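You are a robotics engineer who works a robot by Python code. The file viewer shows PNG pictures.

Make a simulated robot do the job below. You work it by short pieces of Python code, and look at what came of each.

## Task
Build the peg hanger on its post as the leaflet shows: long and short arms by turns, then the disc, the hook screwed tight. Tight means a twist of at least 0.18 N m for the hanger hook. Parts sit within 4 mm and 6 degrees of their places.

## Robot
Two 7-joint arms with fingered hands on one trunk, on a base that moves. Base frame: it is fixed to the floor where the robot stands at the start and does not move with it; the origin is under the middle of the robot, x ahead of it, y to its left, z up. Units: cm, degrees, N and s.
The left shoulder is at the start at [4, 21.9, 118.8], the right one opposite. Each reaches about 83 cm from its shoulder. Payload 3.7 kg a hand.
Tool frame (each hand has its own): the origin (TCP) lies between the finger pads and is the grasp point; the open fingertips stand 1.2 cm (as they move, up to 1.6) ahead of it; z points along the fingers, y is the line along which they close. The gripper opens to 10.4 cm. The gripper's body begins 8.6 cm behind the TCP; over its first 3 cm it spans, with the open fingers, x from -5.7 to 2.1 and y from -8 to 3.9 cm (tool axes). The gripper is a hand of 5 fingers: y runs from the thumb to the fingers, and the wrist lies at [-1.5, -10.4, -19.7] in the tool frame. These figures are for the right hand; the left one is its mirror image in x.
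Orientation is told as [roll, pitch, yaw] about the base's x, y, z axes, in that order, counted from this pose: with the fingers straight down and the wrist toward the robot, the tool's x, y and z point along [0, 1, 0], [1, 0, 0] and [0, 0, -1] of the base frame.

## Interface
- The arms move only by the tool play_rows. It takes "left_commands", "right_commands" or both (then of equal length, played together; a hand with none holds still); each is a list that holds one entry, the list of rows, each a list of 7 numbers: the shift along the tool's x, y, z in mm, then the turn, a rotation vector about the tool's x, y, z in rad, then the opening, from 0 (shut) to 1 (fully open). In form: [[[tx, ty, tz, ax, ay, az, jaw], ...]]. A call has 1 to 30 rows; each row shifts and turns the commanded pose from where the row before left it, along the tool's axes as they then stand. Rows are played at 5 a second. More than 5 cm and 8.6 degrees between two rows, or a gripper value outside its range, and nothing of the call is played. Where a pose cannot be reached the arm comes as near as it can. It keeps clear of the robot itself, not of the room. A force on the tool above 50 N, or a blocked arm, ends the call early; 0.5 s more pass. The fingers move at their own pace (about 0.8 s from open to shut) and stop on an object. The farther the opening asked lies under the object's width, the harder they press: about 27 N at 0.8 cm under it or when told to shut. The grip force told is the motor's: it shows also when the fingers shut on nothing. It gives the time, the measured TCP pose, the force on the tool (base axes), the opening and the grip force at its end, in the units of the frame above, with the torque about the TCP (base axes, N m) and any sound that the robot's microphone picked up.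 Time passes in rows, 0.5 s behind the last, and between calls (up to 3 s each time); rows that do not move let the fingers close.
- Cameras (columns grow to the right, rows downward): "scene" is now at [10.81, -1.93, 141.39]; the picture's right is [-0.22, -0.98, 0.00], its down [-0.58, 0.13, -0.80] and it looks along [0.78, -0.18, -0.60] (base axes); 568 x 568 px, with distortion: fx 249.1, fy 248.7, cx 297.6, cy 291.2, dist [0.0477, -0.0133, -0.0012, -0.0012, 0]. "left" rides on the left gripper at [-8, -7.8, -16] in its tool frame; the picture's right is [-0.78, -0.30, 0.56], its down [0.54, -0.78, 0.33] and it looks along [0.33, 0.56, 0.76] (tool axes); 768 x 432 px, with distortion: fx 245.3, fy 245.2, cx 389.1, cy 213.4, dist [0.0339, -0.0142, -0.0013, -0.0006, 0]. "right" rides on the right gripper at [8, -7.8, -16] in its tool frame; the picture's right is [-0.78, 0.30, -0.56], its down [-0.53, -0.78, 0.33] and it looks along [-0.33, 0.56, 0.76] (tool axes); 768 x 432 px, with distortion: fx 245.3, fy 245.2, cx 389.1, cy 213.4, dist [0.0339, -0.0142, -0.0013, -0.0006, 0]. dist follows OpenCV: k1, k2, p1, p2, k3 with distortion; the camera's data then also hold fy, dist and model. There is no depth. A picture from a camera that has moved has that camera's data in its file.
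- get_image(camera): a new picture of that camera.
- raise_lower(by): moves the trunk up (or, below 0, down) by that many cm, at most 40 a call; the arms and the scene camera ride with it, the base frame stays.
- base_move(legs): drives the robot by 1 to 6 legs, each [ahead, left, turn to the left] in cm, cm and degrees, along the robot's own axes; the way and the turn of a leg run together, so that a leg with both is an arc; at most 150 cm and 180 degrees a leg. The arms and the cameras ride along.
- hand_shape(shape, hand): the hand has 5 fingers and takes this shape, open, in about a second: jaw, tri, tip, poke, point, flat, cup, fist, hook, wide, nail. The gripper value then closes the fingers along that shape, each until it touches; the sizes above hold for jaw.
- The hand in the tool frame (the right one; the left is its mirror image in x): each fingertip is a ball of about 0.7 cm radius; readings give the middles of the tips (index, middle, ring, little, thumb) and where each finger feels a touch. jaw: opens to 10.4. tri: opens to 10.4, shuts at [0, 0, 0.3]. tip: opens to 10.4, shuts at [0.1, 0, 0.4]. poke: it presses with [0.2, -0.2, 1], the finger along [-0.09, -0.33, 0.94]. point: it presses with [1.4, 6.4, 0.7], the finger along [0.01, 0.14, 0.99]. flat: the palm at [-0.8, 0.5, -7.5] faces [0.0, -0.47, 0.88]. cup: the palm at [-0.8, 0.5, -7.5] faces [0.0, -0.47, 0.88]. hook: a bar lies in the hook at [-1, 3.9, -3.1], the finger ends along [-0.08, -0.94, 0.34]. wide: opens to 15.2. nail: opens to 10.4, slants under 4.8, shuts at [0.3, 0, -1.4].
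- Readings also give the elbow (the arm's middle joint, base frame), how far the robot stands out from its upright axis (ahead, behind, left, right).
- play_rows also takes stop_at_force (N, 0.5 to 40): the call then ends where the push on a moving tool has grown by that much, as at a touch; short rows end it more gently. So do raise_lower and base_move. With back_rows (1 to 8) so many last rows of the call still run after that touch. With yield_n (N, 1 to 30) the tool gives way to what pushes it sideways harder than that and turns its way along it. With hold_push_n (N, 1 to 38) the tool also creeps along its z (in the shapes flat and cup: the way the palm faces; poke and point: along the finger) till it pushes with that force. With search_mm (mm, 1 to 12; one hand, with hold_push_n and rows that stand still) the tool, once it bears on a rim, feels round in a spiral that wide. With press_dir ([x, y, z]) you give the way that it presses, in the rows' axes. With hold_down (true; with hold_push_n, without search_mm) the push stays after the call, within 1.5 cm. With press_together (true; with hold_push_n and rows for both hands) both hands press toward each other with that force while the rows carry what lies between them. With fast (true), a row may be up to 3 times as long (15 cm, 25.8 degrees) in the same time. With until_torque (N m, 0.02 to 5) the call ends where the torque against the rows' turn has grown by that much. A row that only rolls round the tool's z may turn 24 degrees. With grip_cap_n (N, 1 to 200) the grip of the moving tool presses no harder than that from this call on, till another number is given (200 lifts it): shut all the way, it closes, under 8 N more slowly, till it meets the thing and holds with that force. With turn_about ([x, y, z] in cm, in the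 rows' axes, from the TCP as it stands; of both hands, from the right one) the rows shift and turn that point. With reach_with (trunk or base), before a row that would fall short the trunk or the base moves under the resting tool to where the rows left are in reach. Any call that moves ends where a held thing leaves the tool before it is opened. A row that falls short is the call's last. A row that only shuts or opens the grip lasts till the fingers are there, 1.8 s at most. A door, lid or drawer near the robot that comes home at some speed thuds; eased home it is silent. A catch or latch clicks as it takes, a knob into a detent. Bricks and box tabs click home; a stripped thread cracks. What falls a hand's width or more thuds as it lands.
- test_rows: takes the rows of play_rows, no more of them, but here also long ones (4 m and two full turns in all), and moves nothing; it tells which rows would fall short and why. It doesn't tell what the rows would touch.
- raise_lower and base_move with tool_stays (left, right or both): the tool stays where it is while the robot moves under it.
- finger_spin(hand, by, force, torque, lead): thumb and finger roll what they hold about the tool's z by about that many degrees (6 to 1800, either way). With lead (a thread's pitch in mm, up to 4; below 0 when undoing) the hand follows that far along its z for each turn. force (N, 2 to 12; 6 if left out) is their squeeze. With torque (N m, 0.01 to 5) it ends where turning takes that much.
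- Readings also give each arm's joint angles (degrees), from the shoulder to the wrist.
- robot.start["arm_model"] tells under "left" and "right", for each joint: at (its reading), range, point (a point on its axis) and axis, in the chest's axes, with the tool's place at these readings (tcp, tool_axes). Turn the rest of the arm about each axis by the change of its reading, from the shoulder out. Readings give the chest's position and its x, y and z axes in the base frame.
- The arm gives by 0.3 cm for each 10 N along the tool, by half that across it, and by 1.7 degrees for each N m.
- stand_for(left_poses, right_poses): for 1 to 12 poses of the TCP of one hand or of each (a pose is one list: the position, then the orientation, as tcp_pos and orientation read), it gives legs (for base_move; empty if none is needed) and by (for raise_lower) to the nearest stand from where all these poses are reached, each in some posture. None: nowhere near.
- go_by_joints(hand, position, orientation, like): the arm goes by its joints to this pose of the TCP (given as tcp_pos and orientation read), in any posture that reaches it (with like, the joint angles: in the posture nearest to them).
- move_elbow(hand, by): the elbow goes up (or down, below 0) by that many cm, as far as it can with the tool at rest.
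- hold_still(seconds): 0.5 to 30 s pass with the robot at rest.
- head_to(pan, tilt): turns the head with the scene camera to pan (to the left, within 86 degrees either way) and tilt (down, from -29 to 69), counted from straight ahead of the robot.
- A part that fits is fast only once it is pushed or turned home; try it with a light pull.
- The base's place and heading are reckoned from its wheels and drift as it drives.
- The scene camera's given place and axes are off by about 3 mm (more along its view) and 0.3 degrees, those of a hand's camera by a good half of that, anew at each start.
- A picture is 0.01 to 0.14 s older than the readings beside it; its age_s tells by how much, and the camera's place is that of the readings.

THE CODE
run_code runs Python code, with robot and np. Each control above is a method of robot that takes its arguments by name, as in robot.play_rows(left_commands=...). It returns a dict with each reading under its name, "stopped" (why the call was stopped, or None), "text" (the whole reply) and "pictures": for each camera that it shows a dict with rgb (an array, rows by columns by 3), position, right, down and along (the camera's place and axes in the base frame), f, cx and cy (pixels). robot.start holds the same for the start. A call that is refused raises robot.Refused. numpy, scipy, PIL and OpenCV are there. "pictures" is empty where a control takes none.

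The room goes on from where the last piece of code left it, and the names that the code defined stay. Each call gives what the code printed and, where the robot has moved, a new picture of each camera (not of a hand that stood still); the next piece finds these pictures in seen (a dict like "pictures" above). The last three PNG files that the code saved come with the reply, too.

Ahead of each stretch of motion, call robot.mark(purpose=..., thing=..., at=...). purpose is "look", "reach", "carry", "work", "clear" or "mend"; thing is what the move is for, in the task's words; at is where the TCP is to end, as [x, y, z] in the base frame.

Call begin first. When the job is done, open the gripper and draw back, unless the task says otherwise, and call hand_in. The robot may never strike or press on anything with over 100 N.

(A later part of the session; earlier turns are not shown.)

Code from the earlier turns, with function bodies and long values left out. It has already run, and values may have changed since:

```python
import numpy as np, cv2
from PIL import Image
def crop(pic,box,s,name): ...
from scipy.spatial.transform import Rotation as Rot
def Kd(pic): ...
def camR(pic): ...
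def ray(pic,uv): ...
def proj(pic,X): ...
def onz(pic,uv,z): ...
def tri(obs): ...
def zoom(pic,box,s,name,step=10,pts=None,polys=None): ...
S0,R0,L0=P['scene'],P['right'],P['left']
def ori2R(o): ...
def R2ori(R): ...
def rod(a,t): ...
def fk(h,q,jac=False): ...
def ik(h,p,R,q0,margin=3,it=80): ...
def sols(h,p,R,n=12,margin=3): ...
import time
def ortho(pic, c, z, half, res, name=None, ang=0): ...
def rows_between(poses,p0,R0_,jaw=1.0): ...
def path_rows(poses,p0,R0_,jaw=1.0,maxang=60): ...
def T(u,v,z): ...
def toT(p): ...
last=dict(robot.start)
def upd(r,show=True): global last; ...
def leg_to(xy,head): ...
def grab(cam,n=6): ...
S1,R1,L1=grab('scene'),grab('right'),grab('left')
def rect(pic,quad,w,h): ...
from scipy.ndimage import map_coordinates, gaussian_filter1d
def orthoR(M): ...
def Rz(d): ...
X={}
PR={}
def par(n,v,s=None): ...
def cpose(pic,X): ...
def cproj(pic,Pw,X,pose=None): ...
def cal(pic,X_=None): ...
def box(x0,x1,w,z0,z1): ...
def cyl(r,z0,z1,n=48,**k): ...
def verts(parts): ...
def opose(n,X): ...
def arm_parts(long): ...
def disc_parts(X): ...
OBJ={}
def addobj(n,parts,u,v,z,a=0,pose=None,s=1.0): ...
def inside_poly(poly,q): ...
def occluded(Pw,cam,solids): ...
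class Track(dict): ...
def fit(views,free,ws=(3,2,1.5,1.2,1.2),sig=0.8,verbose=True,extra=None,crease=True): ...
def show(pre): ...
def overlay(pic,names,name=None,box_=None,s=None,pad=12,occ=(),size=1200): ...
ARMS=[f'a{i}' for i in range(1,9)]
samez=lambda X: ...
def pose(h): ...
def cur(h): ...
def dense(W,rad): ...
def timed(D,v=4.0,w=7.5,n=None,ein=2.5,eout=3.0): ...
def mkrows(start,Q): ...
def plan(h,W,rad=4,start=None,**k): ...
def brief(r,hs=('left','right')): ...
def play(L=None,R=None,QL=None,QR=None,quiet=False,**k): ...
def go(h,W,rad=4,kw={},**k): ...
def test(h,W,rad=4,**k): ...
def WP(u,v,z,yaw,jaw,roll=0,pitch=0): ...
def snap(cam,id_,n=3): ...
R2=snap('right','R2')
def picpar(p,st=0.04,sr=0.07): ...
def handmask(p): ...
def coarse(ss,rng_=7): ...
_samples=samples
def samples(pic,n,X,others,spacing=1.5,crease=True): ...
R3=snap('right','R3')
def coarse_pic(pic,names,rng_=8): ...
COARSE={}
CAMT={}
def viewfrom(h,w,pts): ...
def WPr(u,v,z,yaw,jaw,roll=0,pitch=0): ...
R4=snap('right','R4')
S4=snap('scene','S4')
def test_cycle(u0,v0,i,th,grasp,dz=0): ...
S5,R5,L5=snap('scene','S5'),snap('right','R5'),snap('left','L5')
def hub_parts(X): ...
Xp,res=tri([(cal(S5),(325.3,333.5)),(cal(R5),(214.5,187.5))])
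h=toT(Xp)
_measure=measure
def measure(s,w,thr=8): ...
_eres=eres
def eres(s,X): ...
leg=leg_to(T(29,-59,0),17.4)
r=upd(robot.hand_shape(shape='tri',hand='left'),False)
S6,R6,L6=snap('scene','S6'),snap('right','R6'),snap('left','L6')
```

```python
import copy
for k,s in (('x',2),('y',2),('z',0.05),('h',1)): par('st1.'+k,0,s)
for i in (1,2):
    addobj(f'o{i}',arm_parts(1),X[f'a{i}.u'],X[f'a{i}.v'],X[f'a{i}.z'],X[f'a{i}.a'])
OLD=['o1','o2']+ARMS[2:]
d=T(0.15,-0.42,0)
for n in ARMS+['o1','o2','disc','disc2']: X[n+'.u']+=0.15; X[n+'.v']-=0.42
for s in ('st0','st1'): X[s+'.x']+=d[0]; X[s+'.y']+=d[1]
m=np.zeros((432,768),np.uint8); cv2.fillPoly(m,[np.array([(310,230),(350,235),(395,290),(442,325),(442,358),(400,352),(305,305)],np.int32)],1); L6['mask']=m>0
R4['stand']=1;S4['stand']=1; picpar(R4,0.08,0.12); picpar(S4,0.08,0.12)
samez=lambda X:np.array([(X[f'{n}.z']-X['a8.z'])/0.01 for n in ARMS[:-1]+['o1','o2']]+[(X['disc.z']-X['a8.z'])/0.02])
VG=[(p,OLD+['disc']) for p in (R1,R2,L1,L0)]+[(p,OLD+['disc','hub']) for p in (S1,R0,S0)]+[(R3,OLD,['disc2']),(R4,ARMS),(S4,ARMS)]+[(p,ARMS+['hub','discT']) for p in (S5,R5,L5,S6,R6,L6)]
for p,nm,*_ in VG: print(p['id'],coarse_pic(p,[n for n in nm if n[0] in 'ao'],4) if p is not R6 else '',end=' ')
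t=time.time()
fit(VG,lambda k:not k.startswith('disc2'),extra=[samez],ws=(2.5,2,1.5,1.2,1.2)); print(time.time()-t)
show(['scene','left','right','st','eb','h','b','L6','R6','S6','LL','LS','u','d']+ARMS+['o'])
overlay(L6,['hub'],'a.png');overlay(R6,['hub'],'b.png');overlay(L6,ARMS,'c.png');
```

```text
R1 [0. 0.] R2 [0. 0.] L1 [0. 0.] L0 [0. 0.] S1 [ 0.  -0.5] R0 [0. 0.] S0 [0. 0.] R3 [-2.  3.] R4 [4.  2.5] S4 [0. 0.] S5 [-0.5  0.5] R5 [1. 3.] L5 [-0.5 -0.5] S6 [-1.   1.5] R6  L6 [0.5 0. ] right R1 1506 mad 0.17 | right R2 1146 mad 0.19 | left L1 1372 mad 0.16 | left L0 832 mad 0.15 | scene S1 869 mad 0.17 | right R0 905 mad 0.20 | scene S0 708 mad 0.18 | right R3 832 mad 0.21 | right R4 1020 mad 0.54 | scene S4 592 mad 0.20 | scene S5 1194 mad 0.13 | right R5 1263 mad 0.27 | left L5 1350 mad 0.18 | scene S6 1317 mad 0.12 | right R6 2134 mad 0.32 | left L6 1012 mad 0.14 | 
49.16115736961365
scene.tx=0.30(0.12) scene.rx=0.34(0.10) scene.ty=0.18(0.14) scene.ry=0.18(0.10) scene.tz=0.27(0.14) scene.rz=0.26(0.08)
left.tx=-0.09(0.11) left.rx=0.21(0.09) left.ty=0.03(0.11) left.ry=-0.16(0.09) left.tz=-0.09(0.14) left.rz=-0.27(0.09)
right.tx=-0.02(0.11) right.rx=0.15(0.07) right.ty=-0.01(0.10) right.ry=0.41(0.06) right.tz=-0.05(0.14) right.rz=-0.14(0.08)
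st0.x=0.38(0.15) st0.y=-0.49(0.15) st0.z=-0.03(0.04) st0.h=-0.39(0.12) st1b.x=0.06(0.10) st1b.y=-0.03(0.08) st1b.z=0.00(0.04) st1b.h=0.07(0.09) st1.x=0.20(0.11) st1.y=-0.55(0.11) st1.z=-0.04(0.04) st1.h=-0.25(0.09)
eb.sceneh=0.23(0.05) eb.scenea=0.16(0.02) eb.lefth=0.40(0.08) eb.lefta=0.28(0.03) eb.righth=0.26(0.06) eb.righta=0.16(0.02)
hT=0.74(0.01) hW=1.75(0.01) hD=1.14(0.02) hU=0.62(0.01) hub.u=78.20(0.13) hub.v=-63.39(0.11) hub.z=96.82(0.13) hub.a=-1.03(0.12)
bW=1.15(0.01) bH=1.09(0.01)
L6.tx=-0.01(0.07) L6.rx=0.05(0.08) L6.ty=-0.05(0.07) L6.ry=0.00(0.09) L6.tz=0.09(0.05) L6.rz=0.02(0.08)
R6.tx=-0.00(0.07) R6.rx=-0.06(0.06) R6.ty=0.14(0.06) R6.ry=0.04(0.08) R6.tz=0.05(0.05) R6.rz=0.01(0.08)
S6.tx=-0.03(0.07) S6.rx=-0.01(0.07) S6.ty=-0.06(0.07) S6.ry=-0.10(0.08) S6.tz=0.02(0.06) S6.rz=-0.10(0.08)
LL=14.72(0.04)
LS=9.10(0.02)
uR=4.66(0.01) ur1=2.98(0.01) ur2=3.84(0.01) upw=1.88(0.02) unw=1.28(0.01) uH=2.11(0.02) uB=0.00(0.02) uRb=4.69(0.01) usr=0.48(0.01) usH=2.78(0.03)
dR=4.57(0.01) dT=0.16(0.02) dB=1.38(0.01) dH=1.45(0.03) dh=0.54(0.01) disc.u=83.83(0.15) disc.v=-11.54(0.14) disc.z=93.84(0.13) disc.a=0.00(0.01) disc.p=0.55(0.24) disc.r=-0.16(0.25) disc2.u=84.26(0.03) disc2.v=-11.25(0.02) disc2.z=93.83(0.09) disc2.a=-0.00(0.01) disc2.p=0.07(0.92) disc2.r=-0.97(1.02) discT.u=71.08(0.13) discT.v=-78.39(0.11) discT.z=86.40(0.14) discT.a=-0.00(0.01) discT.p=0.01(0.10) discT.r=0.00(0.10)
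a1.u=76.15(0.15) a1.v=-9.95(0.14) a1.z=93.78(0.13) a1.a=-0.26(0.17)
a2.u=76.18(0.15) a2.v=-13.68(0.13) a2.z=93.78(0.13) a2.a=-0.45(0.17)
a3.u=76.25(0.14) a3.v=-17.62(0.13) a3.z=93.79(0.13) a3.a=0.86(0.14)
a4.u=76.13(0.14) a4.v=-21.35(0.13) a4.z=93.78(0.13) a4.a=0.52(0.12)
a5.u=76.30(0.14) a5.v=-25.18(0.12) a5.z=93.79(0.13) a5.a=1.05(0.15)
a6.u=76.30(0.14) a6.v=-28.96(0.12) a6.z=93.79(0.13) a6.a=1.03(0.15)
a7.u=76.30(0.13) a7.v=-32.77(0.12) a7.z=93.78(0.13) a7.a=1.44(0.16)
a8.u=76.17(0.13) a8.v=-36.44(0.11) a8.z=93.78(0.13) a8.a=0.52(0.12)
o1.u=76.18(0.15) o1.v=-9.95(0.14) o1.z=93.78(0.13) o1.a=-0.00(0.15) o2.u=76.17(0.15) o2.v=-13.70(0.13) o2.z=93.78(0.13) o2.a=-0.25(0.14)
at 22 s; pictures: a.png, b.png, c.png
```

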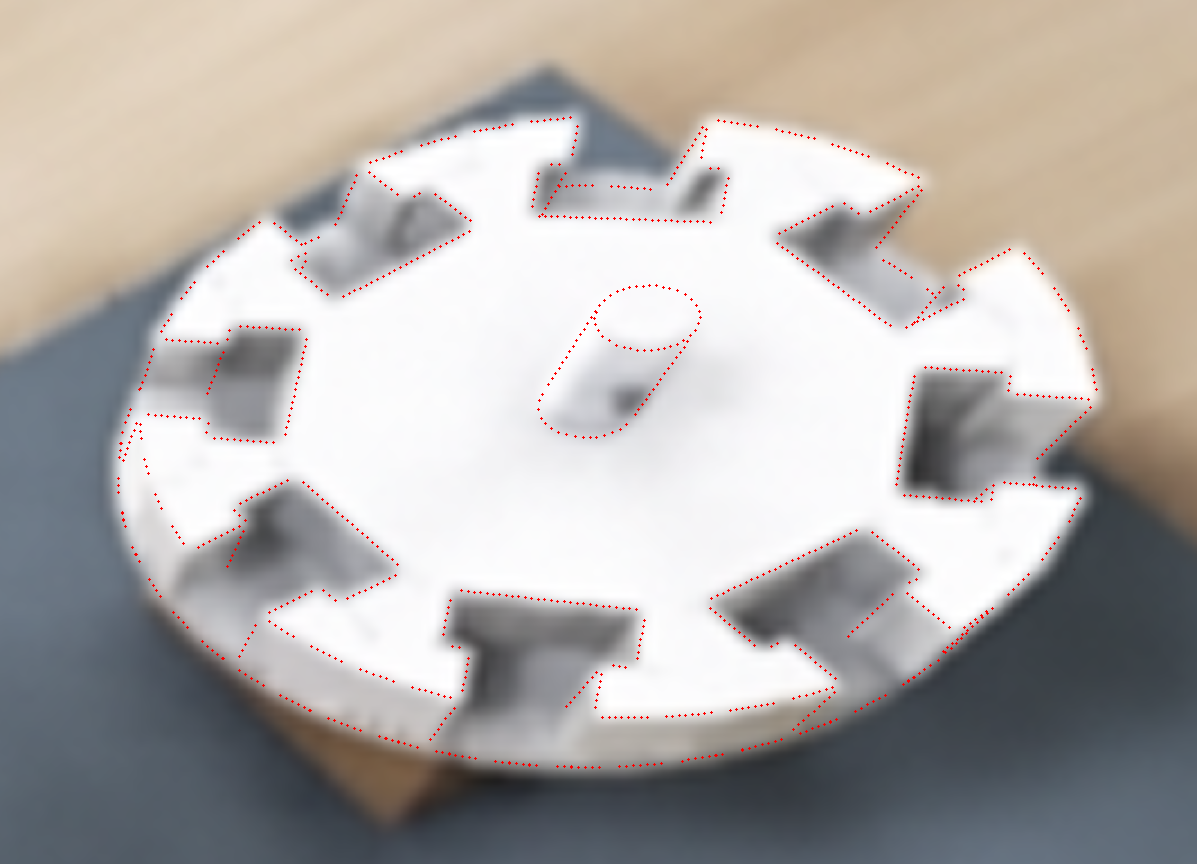

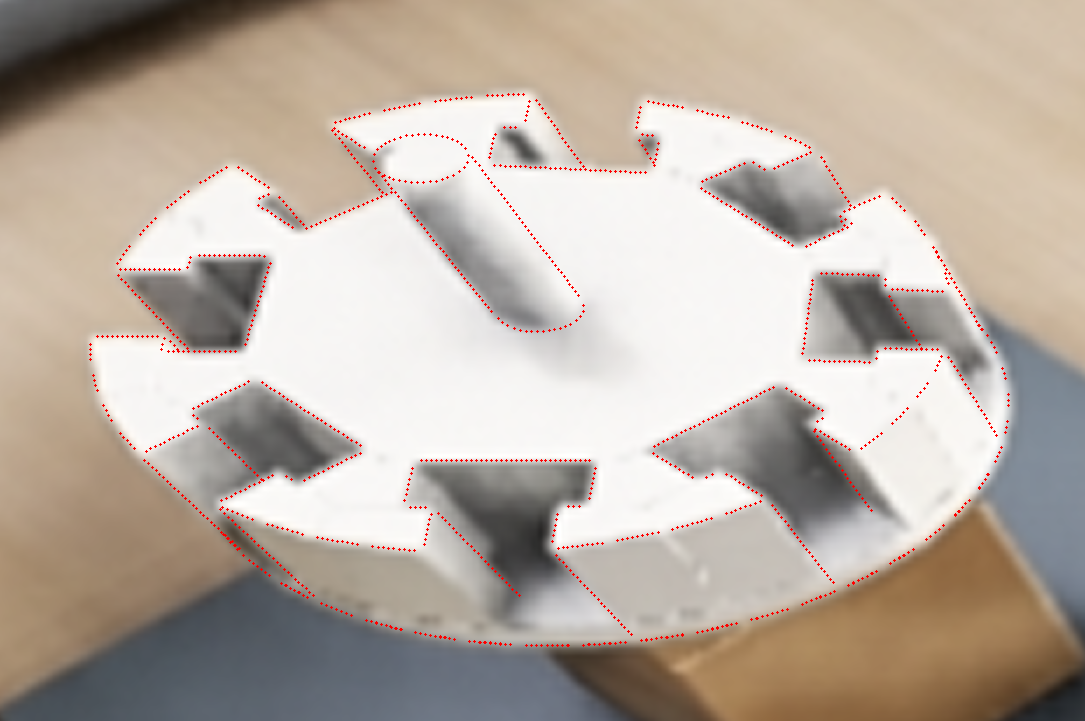

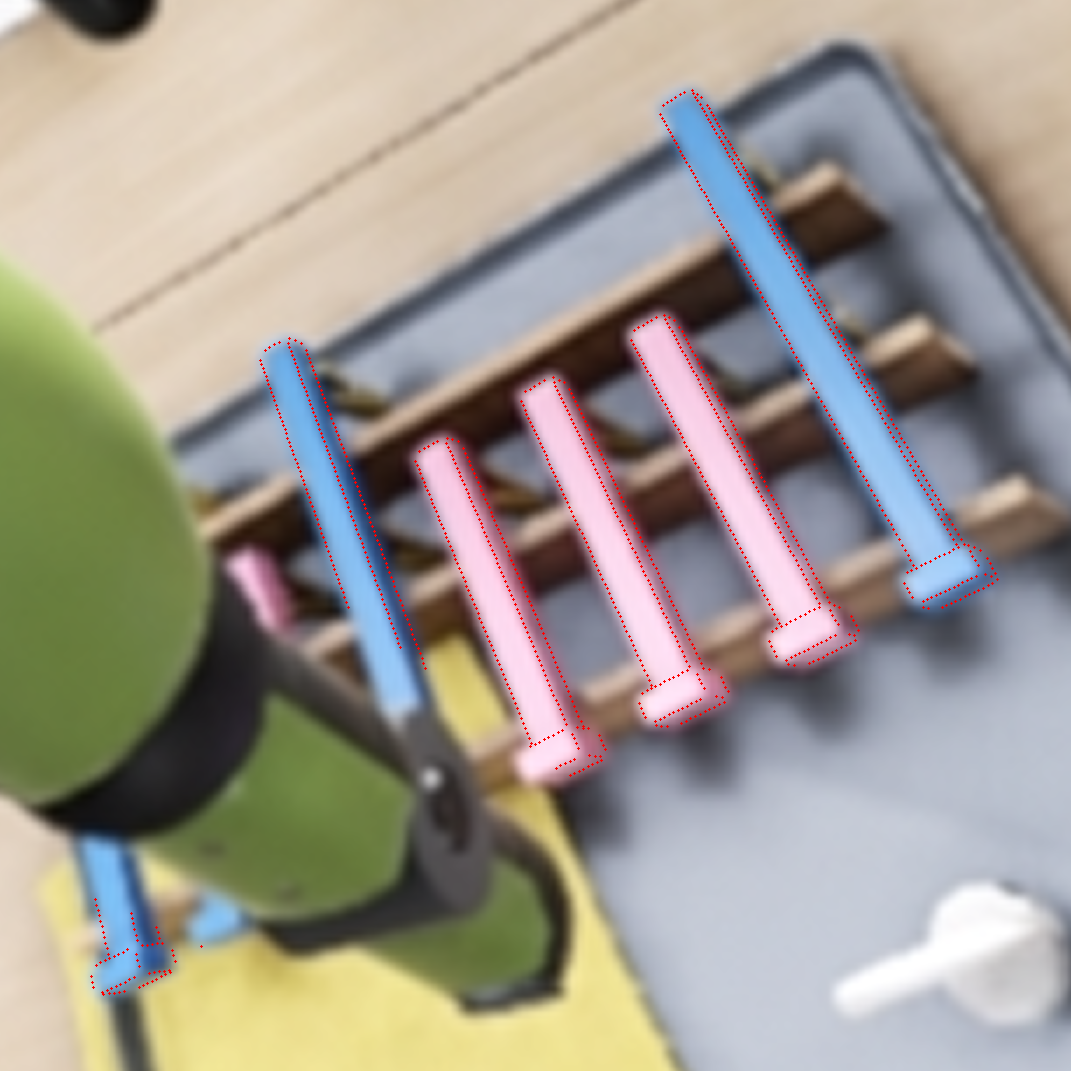

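```python
__samples=_samples
def _samples(pic,n,X,others,spacing=1.5,crease=True):
    cp=cpose(pic,X); t,R=OBJ[n]['pose'](X,pic)
    s=__samples(pic,n,X,others,spacing,crease)
    if len(s['I']):
        Vw=verts(OBJ[n]['parts'](X))@R.T+t; Pw=Vw[s['I']]+(Vw[s['J']]-Vw[s['I']])*s['F'][:,None]; Xc=(Pw-cp[0])@cp[1]
        ok=(Xc[:,0]**2+Xc[:,1]**2)/Xc[:,2]**2<2.4
        s={k:(v[ok] if isinstance(v,np.ndarray) else v) for k,v in s.items()}
    return s
X['uH']=1.8;X['uB']=0.3;PR['uH']=(1.8,0.01)
VG=[(p,OLD+['disc']) for p in (R1,R2,L1,L0)]+[(p,OLD+['disc','hub']) for p in (S1,R0,S0)]+[(R3,OLD,['disc2']),(S4,ARMS)]+[(p,ARMS+['hub','discT']) for p in (S5,L5,S6,L6)]+[(p,['hub','discT']) for p in (R5,R6)]
fit(VG,lambda k:not k.startswith('disc2'),extra=[samez],ws=(1.5,1.2,1.2))
show(['scene','left','right','st','eb','h','b','L6','R6','S6','u','discT','a1','a8'])
def arm_wp(n,dz,jaw,grasp='A',gx=3.0):
    a=X[n+'.a']; return WP(X[n+'.u']+gx*np.cos(np.radians(a)),X[n+'.v']+gx*np.sin(np.radians(a)),X[n+'.z']+dz,a+(-90 if grasp=='A' else 90),jaw)
test('left',[arm_wp('a8',8,0.3),arm_wp('a8',3,0.27),arm_wp('a8',-0.3,0.27)])
```

```text
right R1 1502 mad 0.17 | right R2 1148 mad 0.19 | left L1 1371 mad 0.15 | left L0 831 mad 0.15 | scene S1 881 mad 0.18 | right R0 923 mad 0.20 | scene S0 698 mad 0.18 | right R3 827 mad 0.20 | scene S4 591 mad 0.19 | scene S5 1208 mad 0.14 | left L5 1229 mad 0.18 | scene S6 1333 mad 0.12 | left L6 1022 mad 0.15 | right R5 671 mad 0.14 | right R6 781 mad 0.15 | 
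scene.tx=0.32(0.12) scene.rx=0.39(0.10) scene.ty=0.28(0.14) scene.ry=0.15(0.10) scene.tz=0.29(0.14) scene.rz=0.22(0.09)
left.tx=-0.13(0.11) left.rx=0.21(0.09) left.ty=0.06(0.11) left.ry=-0.15(0.09) left.tz=-0.03(0.14) left.rz=-0.26(0.09)
right.tx=-0.03(0.11) right.rx=0.17(0.08) right.ty=0.01(0.11) right.ry=0.33(0.07) right.tz=0.01(0.14) right.rz=-0.10(0.09)
st0.x=0.25(0.16) st0.y=-0.38(0.16) st0.z=-0.03(0.04) st0.h=-0.36(0.12) st1b.x=0.02(0.10) st1b.y=-0.04(0.08) st1b.z=0.01(0.04) st1b.h=0.06(0.10) st1.x=0.14(0.12) st1.y=-0.37(0.12) st1.z=-0.02(0.04) st1.h=-0.30(0.11)
eb.sceneh=0.28(0.05) eb.scenea=0.16(0.02) eb.lefth=0.41(0.08) eb.lefta=0.28(0.03) eb.righth=0.31(0.06) eb.righta=0.16(0.03)
hT=0.75(0.01) hW=1.75(0.01) hD=1.14(0.02) hU=0.63(0.01) hub.u=78.18(0.13) hub.v=-63.29(0.11) hub.z=96.79(0.14) hub.a=-1.01(0.13)
bW=1.15(0.01) bH=1.09(0.01)
L6.tx=-0.03(0.07) L6.rx=0.05(0.08) L6.ty=-0.02(0.07) L6.ry=0.01(0.09) L6.tz=0.10(0.06) L6.rz=0.01(0.09)
R6.tx=-0.01(0.07) R6.rx=0.08(0.09) R6.ty=0.08(0.07) R6.ry=0.07(0.09) R6.tz=0.01(0.06) R6.rz=0.04(0.09)
S6.tx=-0.00(0.07) S6.rx=0.04(0.07) S6.ty=-0.04(0.07) S6.ry=-0.09(0.08) S6.tz=-0.02(0.06) S6.rz=-0.08(0.08)
uR=4.67(0.01) ur1=2.98(0.01) ur2=3.84(0.01) upw=1.89(0.02) unw=1.29(0.01) uH=1.81(0.01) uB=0.29(0.02) uRb=4.71(0.01) usr=0.48(0.01) usH=2.77(0.03)
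discT.u=71.07(0.14) discT.v=-78.29(0.11) discT.z=86.35(0.16) discT.a=-0.00(0.01) discT.p=0.00(0.10) discT.r=0.00(0.10)
a1.u=76.17(0.16) a1.v=-9.78(0.15) a1.z=93.65(0.14) a1.a=-0.10(0.19)
a8.u=76.19(0.13) a8.v=-36.33(0.12) a8.z=93.65(0.14) a8.a=0.50(0.13)
17 rows: every row is in reach
at 22 s; pictures: scene
```

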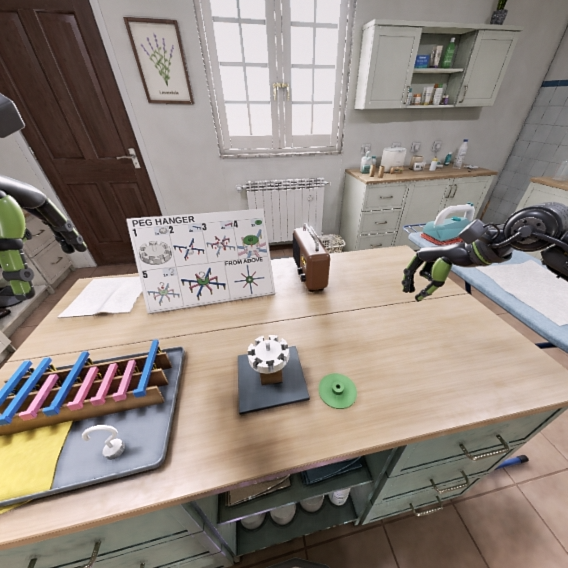

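```python
robot.mark(purpose='reach',thing='long arm',at=arm_wp('a8',-0.3,0)[:3].round(1).tolist())
w1=arm_wp('a8',8,0.3); w1[5]+=8
r=go('left',[w1,arm_wp('a8',2.8,0.27)],rad=4); print(r['left_fingertips']); print('target',toT(arm_wp('a8',2.8,0.27)[:3]))
L7=snap('left','L7'); picpar(L7,0.08,0.12); handmask(L7)
print(coarse_pic(L7,ARMS)); overlay(L7,ARMS,'a.png');
```

```text
t 25.7 stopped: None
left T [ 79.3  -36.42  96.31] ori [0.0, -0.1, -72.0] F [-0.3, 0.0, 0.1] M [0.02, 0.01, 0.02] w 2.98 g 0.1 q [68.3, 49.0, -60.4, 81.3, 106.4, -82.0, -61.5]
  > left joints allow a turn about the tool's z of: [120.0, -230.0]
[[-0.85, 2.07, 0.38], [0.9, 2.1, 0.24], [2.49, -0.59, -5.47], [3.64, -0.92, -6.2], [-0.03, -2.23, 0.33]]
target [ 79.18969844 -36.3063411   96.44812811]
[ 2.5 -2.5]
at 26 s; pictures: scene, left, a.png
```

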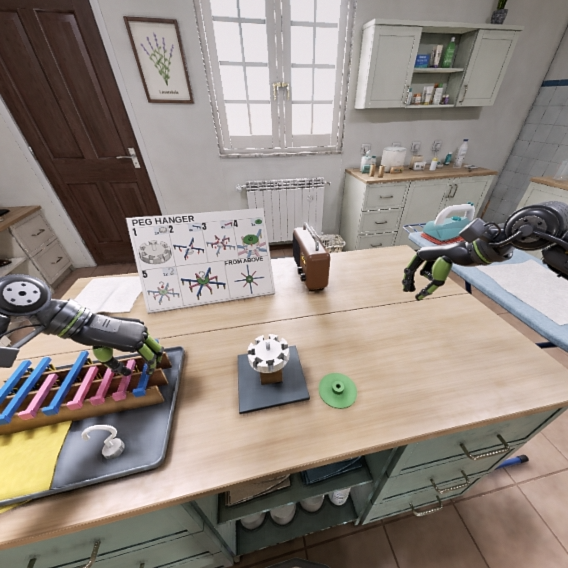

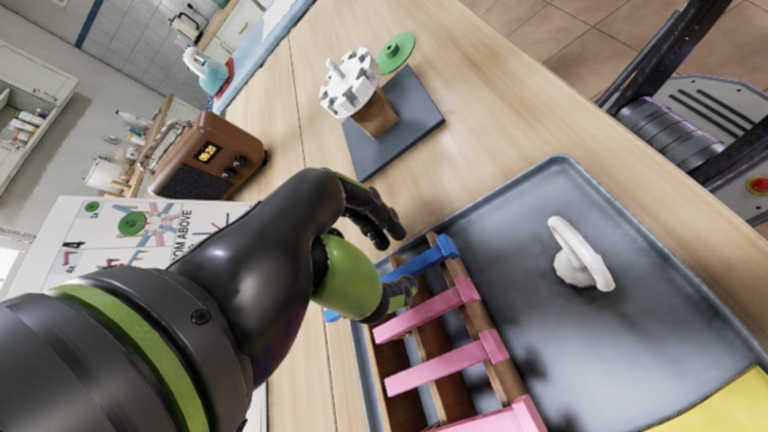

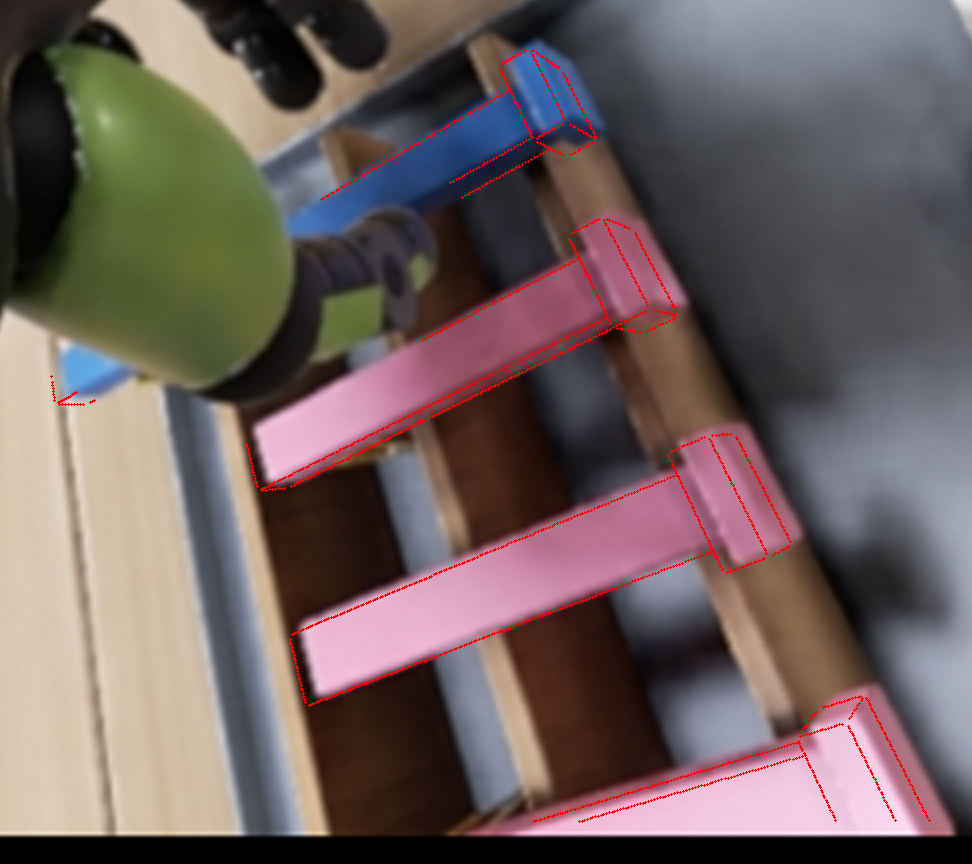

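```python
def prefit(p,names,occ=(),rng_=6):
    """shift only this picture's pose onto the model (coarse, then fine)"""
    global COARSE
    PRs=dict(PR)
    for k in 'xyz': PR[f"{p['id']}.t{k}"]=(0,0.25); PR[f"{p['id']}.r{k}"]=(0,0.3)
    d=coarse_pic(p,names,rng_)
    global samples
    s0=samples; state={'first':set()}
    def sh(pic,n,X,others,spacing=1.5,crease=True):
        s=_samples(pic,n,X,others,spacing,crease)
        if n not in state['first'] and len(s['I']): s['q']=s['q']+d; state['first'].add(n)
        return s
    samples=sh
    try: fit([(p,names,occ)],lambda k:k.startswith(p['id']+'.'),ws=(2,1.5,1.2),verbose=False)
    finally: samples=s0; PR.update(PRs)
    return d
prefit(L7,ARMS); show('L7')
VG.append((L7,ARMS+['hub','discT']))
fit(VG,lambda k:not k.startswith('disc2'),extra=[samez],ws=(1.5,1.2))
show(['scene','left','right','L7','h','b','u','a8'])
def toolfit(p):
    c,Rc=cpose(p,X); h=p['cam']
    Rm=CAMT[h][1]@Rot.from_rotvec(np.radians([X[f'{h}.r{k}'] for k in 'xyz'])).as_matrix(); tm=CAMT[h][0]+CAMT[h][1]@np.array([X[f'{h}.t{k}'] for k in 'xyz'])
    Rt=Rc@Rm.T; return c-Rt@tm,Rt
for h,ps in (('right',(R0,R1,R2,R3,R4,R5,R6)),('left',(L5,L6,L7))):
    a=np.array([p['tool'][1].T@(p['position']-p['tool'][0]) for p in ps]); b=Rot.from_matrix([p['tool'][1].T@orthoR(camR(p)) for p in ps])
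    print(h,a.round(2).tolist(),a.mean(0).round(2),np.degrees((b*b.mean().inv()).as_rotvec()).std(0).round(2))
    CAMT[h]=(a.mean(0),b.mean().as_matrix())
print(toT(toolfit(L7)[0]),R2ori(toolfit(L7)[1]))
t_,R_=toolfit(L7); 
im=overlay(L7,ARMS,box_=(350,190,480,330),s=8)
for tp in L7['tips'][[0,1,4]]:
    q=cproj(L7,R_@tp+t_,X)[0]; rr=0.7/np.linalg.norm(R_@tp+t_-cpose(L7,X)[0])*245*8
    cv2.circle(im,(int((q[0]-350+.5)*8),int((q[1]-190+.5)*8)),int(rr),(0,255,0),1)
Image.fromarray(im).save('a.png')
```

```text
L7.tx=0.05(0.05) L7.rx=0.21(0.15) L7.ty=0.07(0.05) L7.ry=-0.42(0.15) L7.tz=0.00(0.03) L7.rz=0.02(0.05)
right R1 1502 mad 0.17 | right R2 1147 mad 0.19 | left L1 1370 mad 0.15 | left L0 829 mad 0.15 | scene S1 880 mad 0.18 | right R0 921 mad 0.21 | scene S0 702 mad 0.19 | right R3 828 mad 0.20 | scene S4 591 mad 0.19 | scene S5 1208 mad 0.14 | left L5 1230 mad 0.19 | scene S6 1333 mad 0.12 | left L6 1018 mad 0.15 | right R5 670 mad 0.13 | right R6 781 mad 0.14 | left L7 1229 mad 0.20 | 
scene.tx=0.33(0.11) scene.rx=0.35(0.10) scene.ty=0.28(0.14) scene.ry=0.13(0.10) scene.tz=0.23(0.13) scene.rz=0.20(0.08)
left.tx=-0.15(0.09) left.rx=0.13(0.08) left.ty=0.09(0.08) left.ry=-0.15(0.08) left.tz=-0.07(0.11) left.rz=-0.22(0.09)
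right.tx=-0.07(0.10) right.rx=0.16(0.08) right.ty=0.03(0.09) right.ry=0.32(0.07) right.tz=-0.04(0.12) right.rz=-0.09(0.08)
L7.tx=0.02(0.07) L7.rx=0.12(0.08) L7.ty=0.02(0.07) L7.ry=-0.11(0.09) L7.tz=0.02(0.05) L7.rz=-0.01(0.07)
hT=0.75(0.01) hW=1.75(0.01) hD=1.14(0.02) hU=0.63(0.01) hub.u=78.10(0.08) hub.v=-63.26(0.08) hub.z=96.79(0.13) hub.a=-1.00(0.12)
bW=1.15(0.01) bH=1.10(0.01)
uR=4.67(0.01) ur1=2.98(0.01) ur2=3.84(0.01) upw=1.89(0.02) unw=1.29(0.01) uH=1.81(0.01) uB=0.31(0.02) uRb=4.70(0.01) usr=0.47(0.01) usH=2.75(0.03)
a8.u=76.08(0.08) a8.v=-36.30(0.07) a8.z=93.66(0.13) a8.a=0.52(0.12)
right [[8.08, -7.61, -16.01], [7.96, -7.65, -16.04], [8.07, -7.61, -16.04], [7.94, -7.78, -16.05], [7.66, -7.59, -16.03], [7.99, -7.63, -15.79], [7.87, -7.73, -15.97]] [  7.94  -7.66 -15.99] [0.07 0.09 0.04]
left [[-7.96, -7.82, -16.12], [-8.07, -7.63, -15.97], [-7.98, -7.89, -16.13]] [ -8.01  -7.78 -16.07] [0.1  0.02 0.02]
[ 79.38929033 -36.24522979  96.38836338] [  0.17238851   0.10233463 -72.01353344]
at 26 s; pictures: a.png
```

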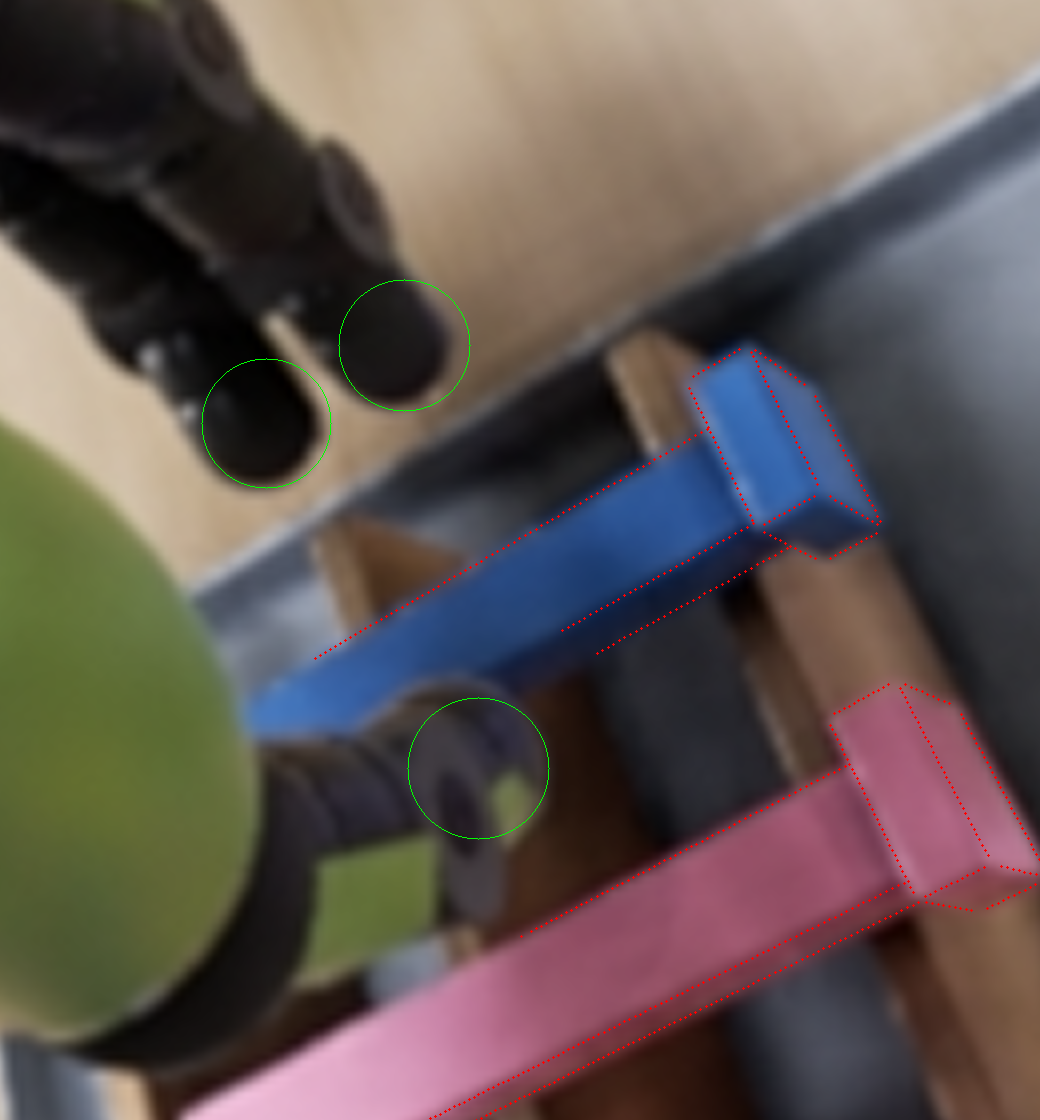

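```python
CAMT['left']=(np.array([-8,-7.8,-16.]),CAMT['left'][1]); CAMT['right']=(np.array([8,-7.8,-16.]),CAMT['right'][1])
def est(p,wv=0.7):
    h=p['cam']; t_,R_=toolfit(p); c=cur(h); o=R2ori(R_); o[2]+=360*np.round((c[5]-o[2])/360)
    e=c.copy(); e[:3]=wv*t_+(1-wv)*c[:3]; e[3:6]=wv*o+(1-wv)*c[3:6]; return e
st=est(L7); print(toT(st[:3]),st[3:])
rows,Q=plan('left',[arm_wp('a8',-0.26,0.27)],start=st,v=1.2)
r=play(L=rows,QL=Q,stop_at_force=5)
if not r['stopped']:
    r=play(L=[[0,0,0,0,0,0,0.0]],grip_cap_n=20); print(r['left_fingertips'])
L8=snap('left','L8'); picpar(L8,0.08,0.12); handmask(L8)
print(prefit(L8,['a5','a6','a7','hub'])); show('L8'); print(toT(toolfit(L8)[0]),R2ori(toolfit(L8)[1]),toT(Q[-1][:3]))
overlay(L8,ARMS,'a.png',box_=(310,180,500,340));
```

```text
[ 79.35823224 -36.31283901  96.41692099] [ 1.20671959e-01  4.16342426e-02 -7.20094734e+01  2.70000000e-01]
t 27.6 stopped: None
left T [ 78.63 -36.08  93.38] ori [0.0, 0.0, -72.0] F [-0.6, 0.6, 0.2] M [0.01, -0.01, 0.0] w 2.98 g 0.0 q [64.7, 49.6, -60.6, 81.9, 105.4, -79.3, -63.3]
  > left joints allow a turn about the tool's z of: [120.0, -210.0]
t 29.1 stopped: None
left T [ 78.64 -36.09  93.41] ori [0.0, 0.0, -72.0] F [1.0, -0.3, -0.2] M [0.0, 0.03, -0.02] w 0.98 g 14.5 q [64.8, 49.7, -60.6, 82.0, 105.4, -79.3, -63.3]
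  > left_mean force: [-0.02, -0.13, -0.05]
  > left_touch: [[-0.82, 0.48, 0.37], [0.9, 0.51, 0.33], -, -, [0.05, -0.66, 0.16]]
  > right_mean force: [-0.11, -0.1, 0.17]
  > left joints allow a turn about the tool's z of: [120.0, -210.0]
[[-0.88, 0.94, 0.39], [0.93, 1.02, 0.34], [2.47, -0.7, -5.66], [3.6, -0.82, -6.38], [0.0, -1.3, 0.3]]
[2. 1.]
L8.tx=0.09(0.03) L8.rx=0.17(0.05) L8.ty=-0.10(0.02) L8.ry=-0.09(0.11) L8.tz=0.15(0.03) L8.rz=-0.07(0.02)
[ 78.88035095 -36.11922277  93.64530269] [  0.14100055   0.14053058 -71.99860932] [ 79.07609634 -36.27737779  93.39683681]
at 29 s; pictures: scene, left, a.png
```

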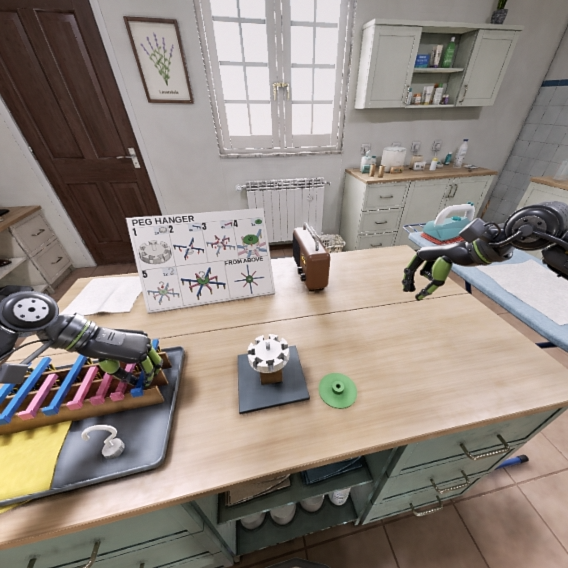

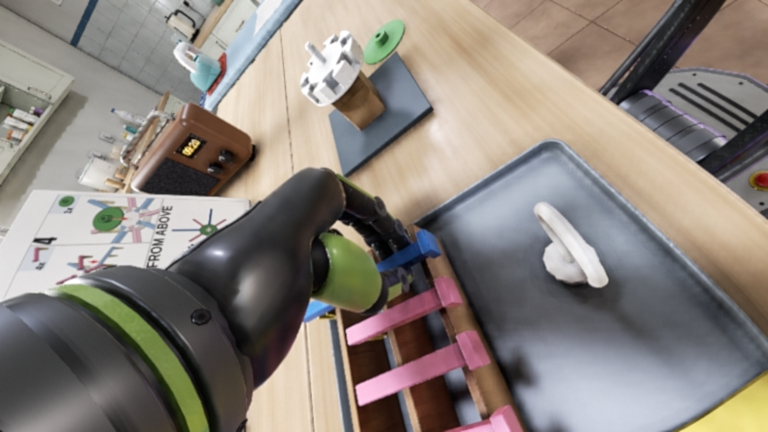

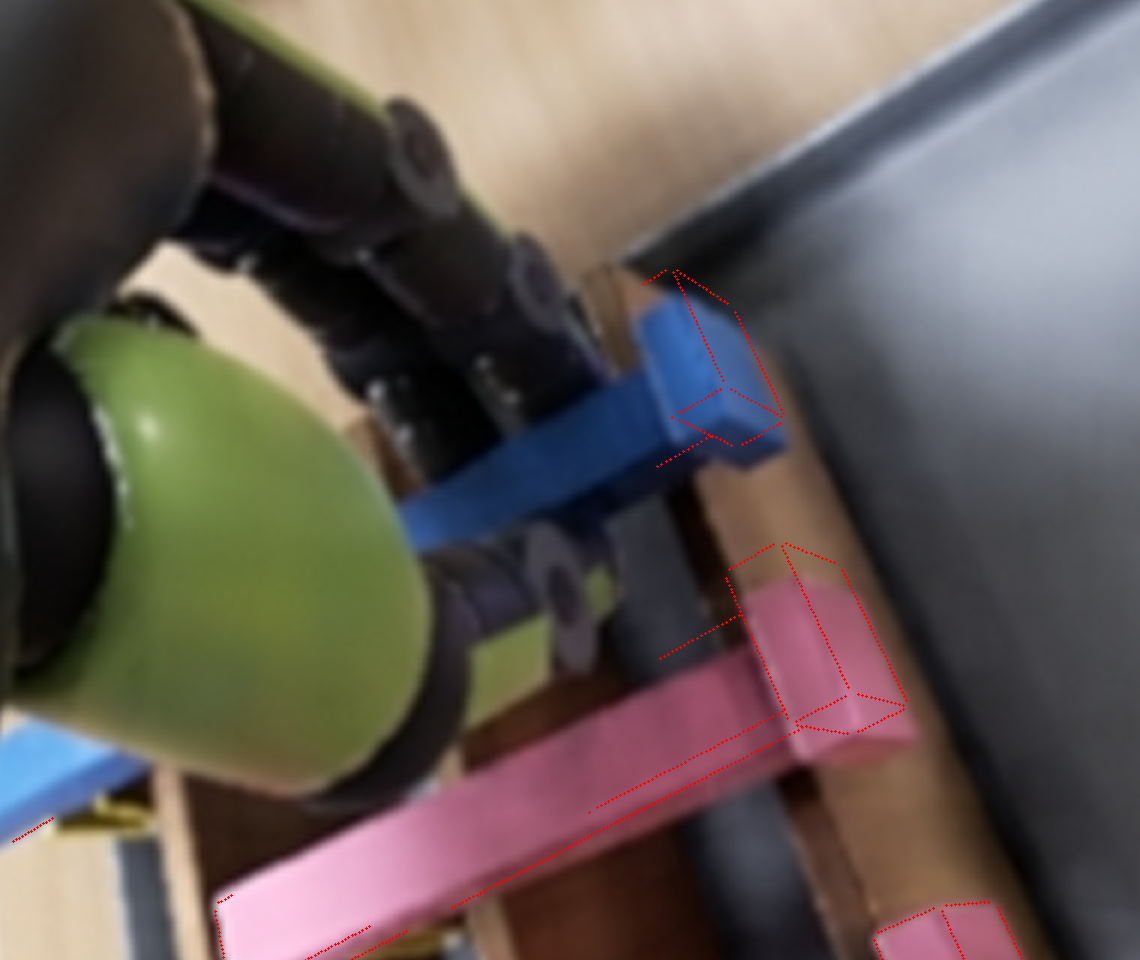

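```python
picpar(L8,0.08,0.12)
def handmask2(p):
    # tighter mask for the nearly shut tri hand
    m=np.zeros(p['rgb'].shape[:2],np.uint8)
    f=(lambda P_:P_) if p['cam']=='left' else (lambda P_:[(2*389.1-u,v) for u,v in P_])
    cv2.fillPoly(m,[np.array(f([(0,280),(150,262),(300,162),(338,166),(385,192),(412,225),(414,243),(380,260),(384,270),(400,265),(414,268),(415,284),(408,294),(388,303),(372,316),(345,315),(312,303),(270,380),(250,395),(245,432),(0,432)]),np.int32)],1)
    p['mask']=cv2.dilate(m,np.ones((3,3),np.uint8))>0
handmask2(L8)
print(prefit(L8,['a5','a6','hub','discT'])); show('L8'); print(toT(toolfit(L8)[0]),R2ori(toolfit(L8)[1]))
def clone(new,old,s=0.5):
    addobj(new,OBJ[old]['parts'],X[old+'.u'],X[old+'.v'],X[old+'.z'],X[old+'.a'],s=s)
clone('a7b','a7'); PR['a7b.z']=(X['a7.z'],0.01); X['a7b.v']+=0.35; X['a7b.a']-=2
clone('a8b','a8'); PR['a8b.z']=(X['a8.z'],0.03); X['a8b.v']+=0.25; X['a8b.a']-=1
fit([(L8,['a7b','a8b'])],lambda k:k.startswith(('a7b','a8b')),ws=(3,2,1.5,1.2,1.2)); show(['a7','a8'])
overlay(L8,['a5','a6','a7b','a8b'],'a.png',box_=(290,200,500,400));
t_,R_=toolfit(L8); ap,aR=opose('a8b',X); print('in tool',R_.T@(ap-t_),(R_.T@aR).round(3))
```

```text
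[2. 1.]
L8.tx=0.09(0.03) L8.rx=0.18(0.03) L8.ty=-0.11(0.02) L8.ry=-0.07(0.10) L8.tz=0.15(0.03) L8.rz=-0.07(0.02)
[ 78.877907   -36.12185125  93.64952294] [  0.13075324   0.15388553 -71.99812606]
left L8 374 mad 0.21 | 
a7.u=76.21(0.08) a7.v=-32.63(0.07) a7.z=93.66(0.13) a7.a=1.54(0.14) a7b.u=76.21(0.01) a7b.v=-32.26(0.01) a7b.z=93.66(0.01) a7b.a=-1.40(0.10)
a8.u=76.08(0.08) a8.v=-36.30(0.07) a8.z=93.66(0.13) a8.a=0.52(0.12) a8b.u=76.15(0.02) a8b.v=-35.98(0.02) a8b.z=93.66(0.03) a8b.a=-1.00(0.11)
in tool [-2.72587255 -0.16653672 -0.01420969] [[ 1.     0.028  0.002]
 [ 0.028 -1.    -0.003]
 [ 0.002  0.003 -1.   ]]
at 29 s; pictures: a.png
```

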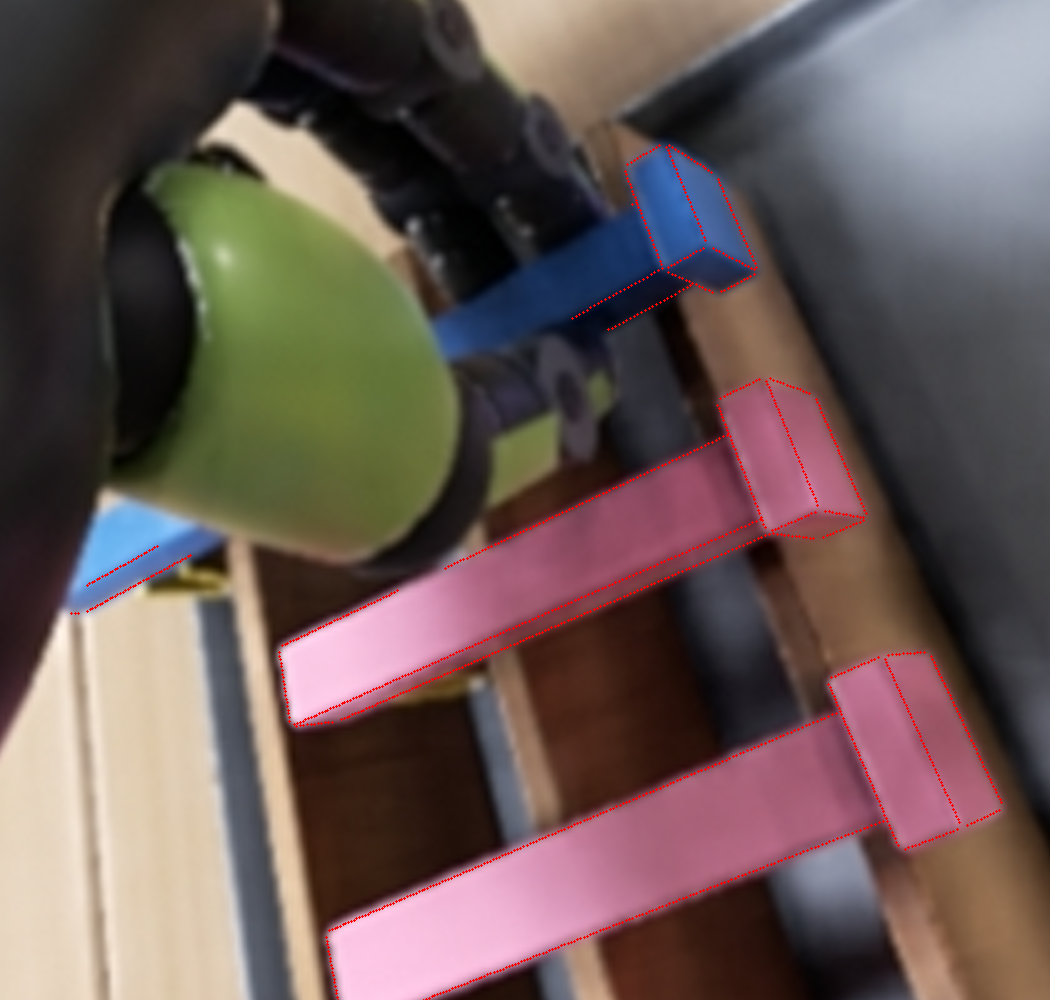

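```python
def slot_pose(th,dz):
    """pose of an arm (origin: bar top at the head's middle) over slot th, head's bottom dz above the hub's top"""
    a=X['hub.a']+th; rr=(X['ur1']+X['ur2'])/2
    return T(X['hub.u']+rr*np.cos(np.radians(a)),X['hub.v']+rr*np.sin(np.radians(a)),X['hub.z']+dz+X['hD']),Rz(a+17.4)
def tool_for(op,inh,yawnear,jaw):
    R=op[1]@inh[1].T; p=op[0]-R@inh[0]; o=R2ori(R); o[2]+=360*np.round((yawnear+17.4-o[2])/360); return np.r_[p,o,jaw]
INH=(R_.T@(ap-t_)+[0,0,-0.1],R_.T@aR)
st=est(L8,0.5); tg=tool_for(slot_pose(0,0.7),INH,-90,0); print(toT(tg[:3]),tg[3:])
w1=st.copy(); w1[2]=102.5; w2=tg.copy(); w2[2]=102.5
test('left',[w1,w2,tg],rad=[2.5,3])
robot.mark(purpose='carry',thing='long arm',at=(tg[:3]-[0,0,2.5]).round(1).tolist())
r=go('left',[w1,w2,tg],rad=[2.5,3],start=st,v=3.0); print(r['left_fingertips'])
L9=snap('left','L9'); picpar(L9,0.1,0.12); handmask2(L9)
R9=snap('right','R9'); picpar(R9,0.1,0.12); S9=snap('scene','S9'); picpar(S9,0.1,0.12)
def addheld(n,long,op,s=0.3):
    p=toT(op[0]); e=Rot.from_matrix(Rz(-17.4)@op[1]).as_euler('ZYX',degrees=True)
    addobj(n,arm_parts(long),p[0],p[1],p[2],e[0],s=s); par(n+'.p',0,3); par(n+'.r',0,3)
addheld('h1',1,slot_pose(0,0.7))
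overlay(L9,['hub','h1'],'a.png',box_=(290,170,520,350));overlay(R9,['hub','h1'],'b.png');
```

```text
[ 84.24124582 -63.46078347  98.52963294] [  0.13075324   0.15388553 -72.00222357   0.        ]
13 rows: every row is in reach
t 32.8 stopped: None
left T [ 84.33 -63.42  98.42] ori [0.0, 0.2, -72.1] F [0.1, -0.7, -0.8] M [-0.01, 0.02, 0.0] w 0.74 g 14.1 q [78.0, 9.7, -67.1, 59.7, 94.4, -74.4, -44.9]
  > left_touch: [[-0.78, 0.36, 0.34], [0.77, 0.55, 0.27], -, -, [0.05, -0.76, 0.29]]
  > left joints allow a turn about the tool's z of: [30.0, -170.0]
[[-0.8, 0.89, 0.37], [0.77, 1.03, 0.25], [2.47, -0.39, -6.56], [3.72, -0.51, -7.07], [-0.01, -1.34, 0.3]]
at 33 s; pictures: scene, left, a.png, b.png
```

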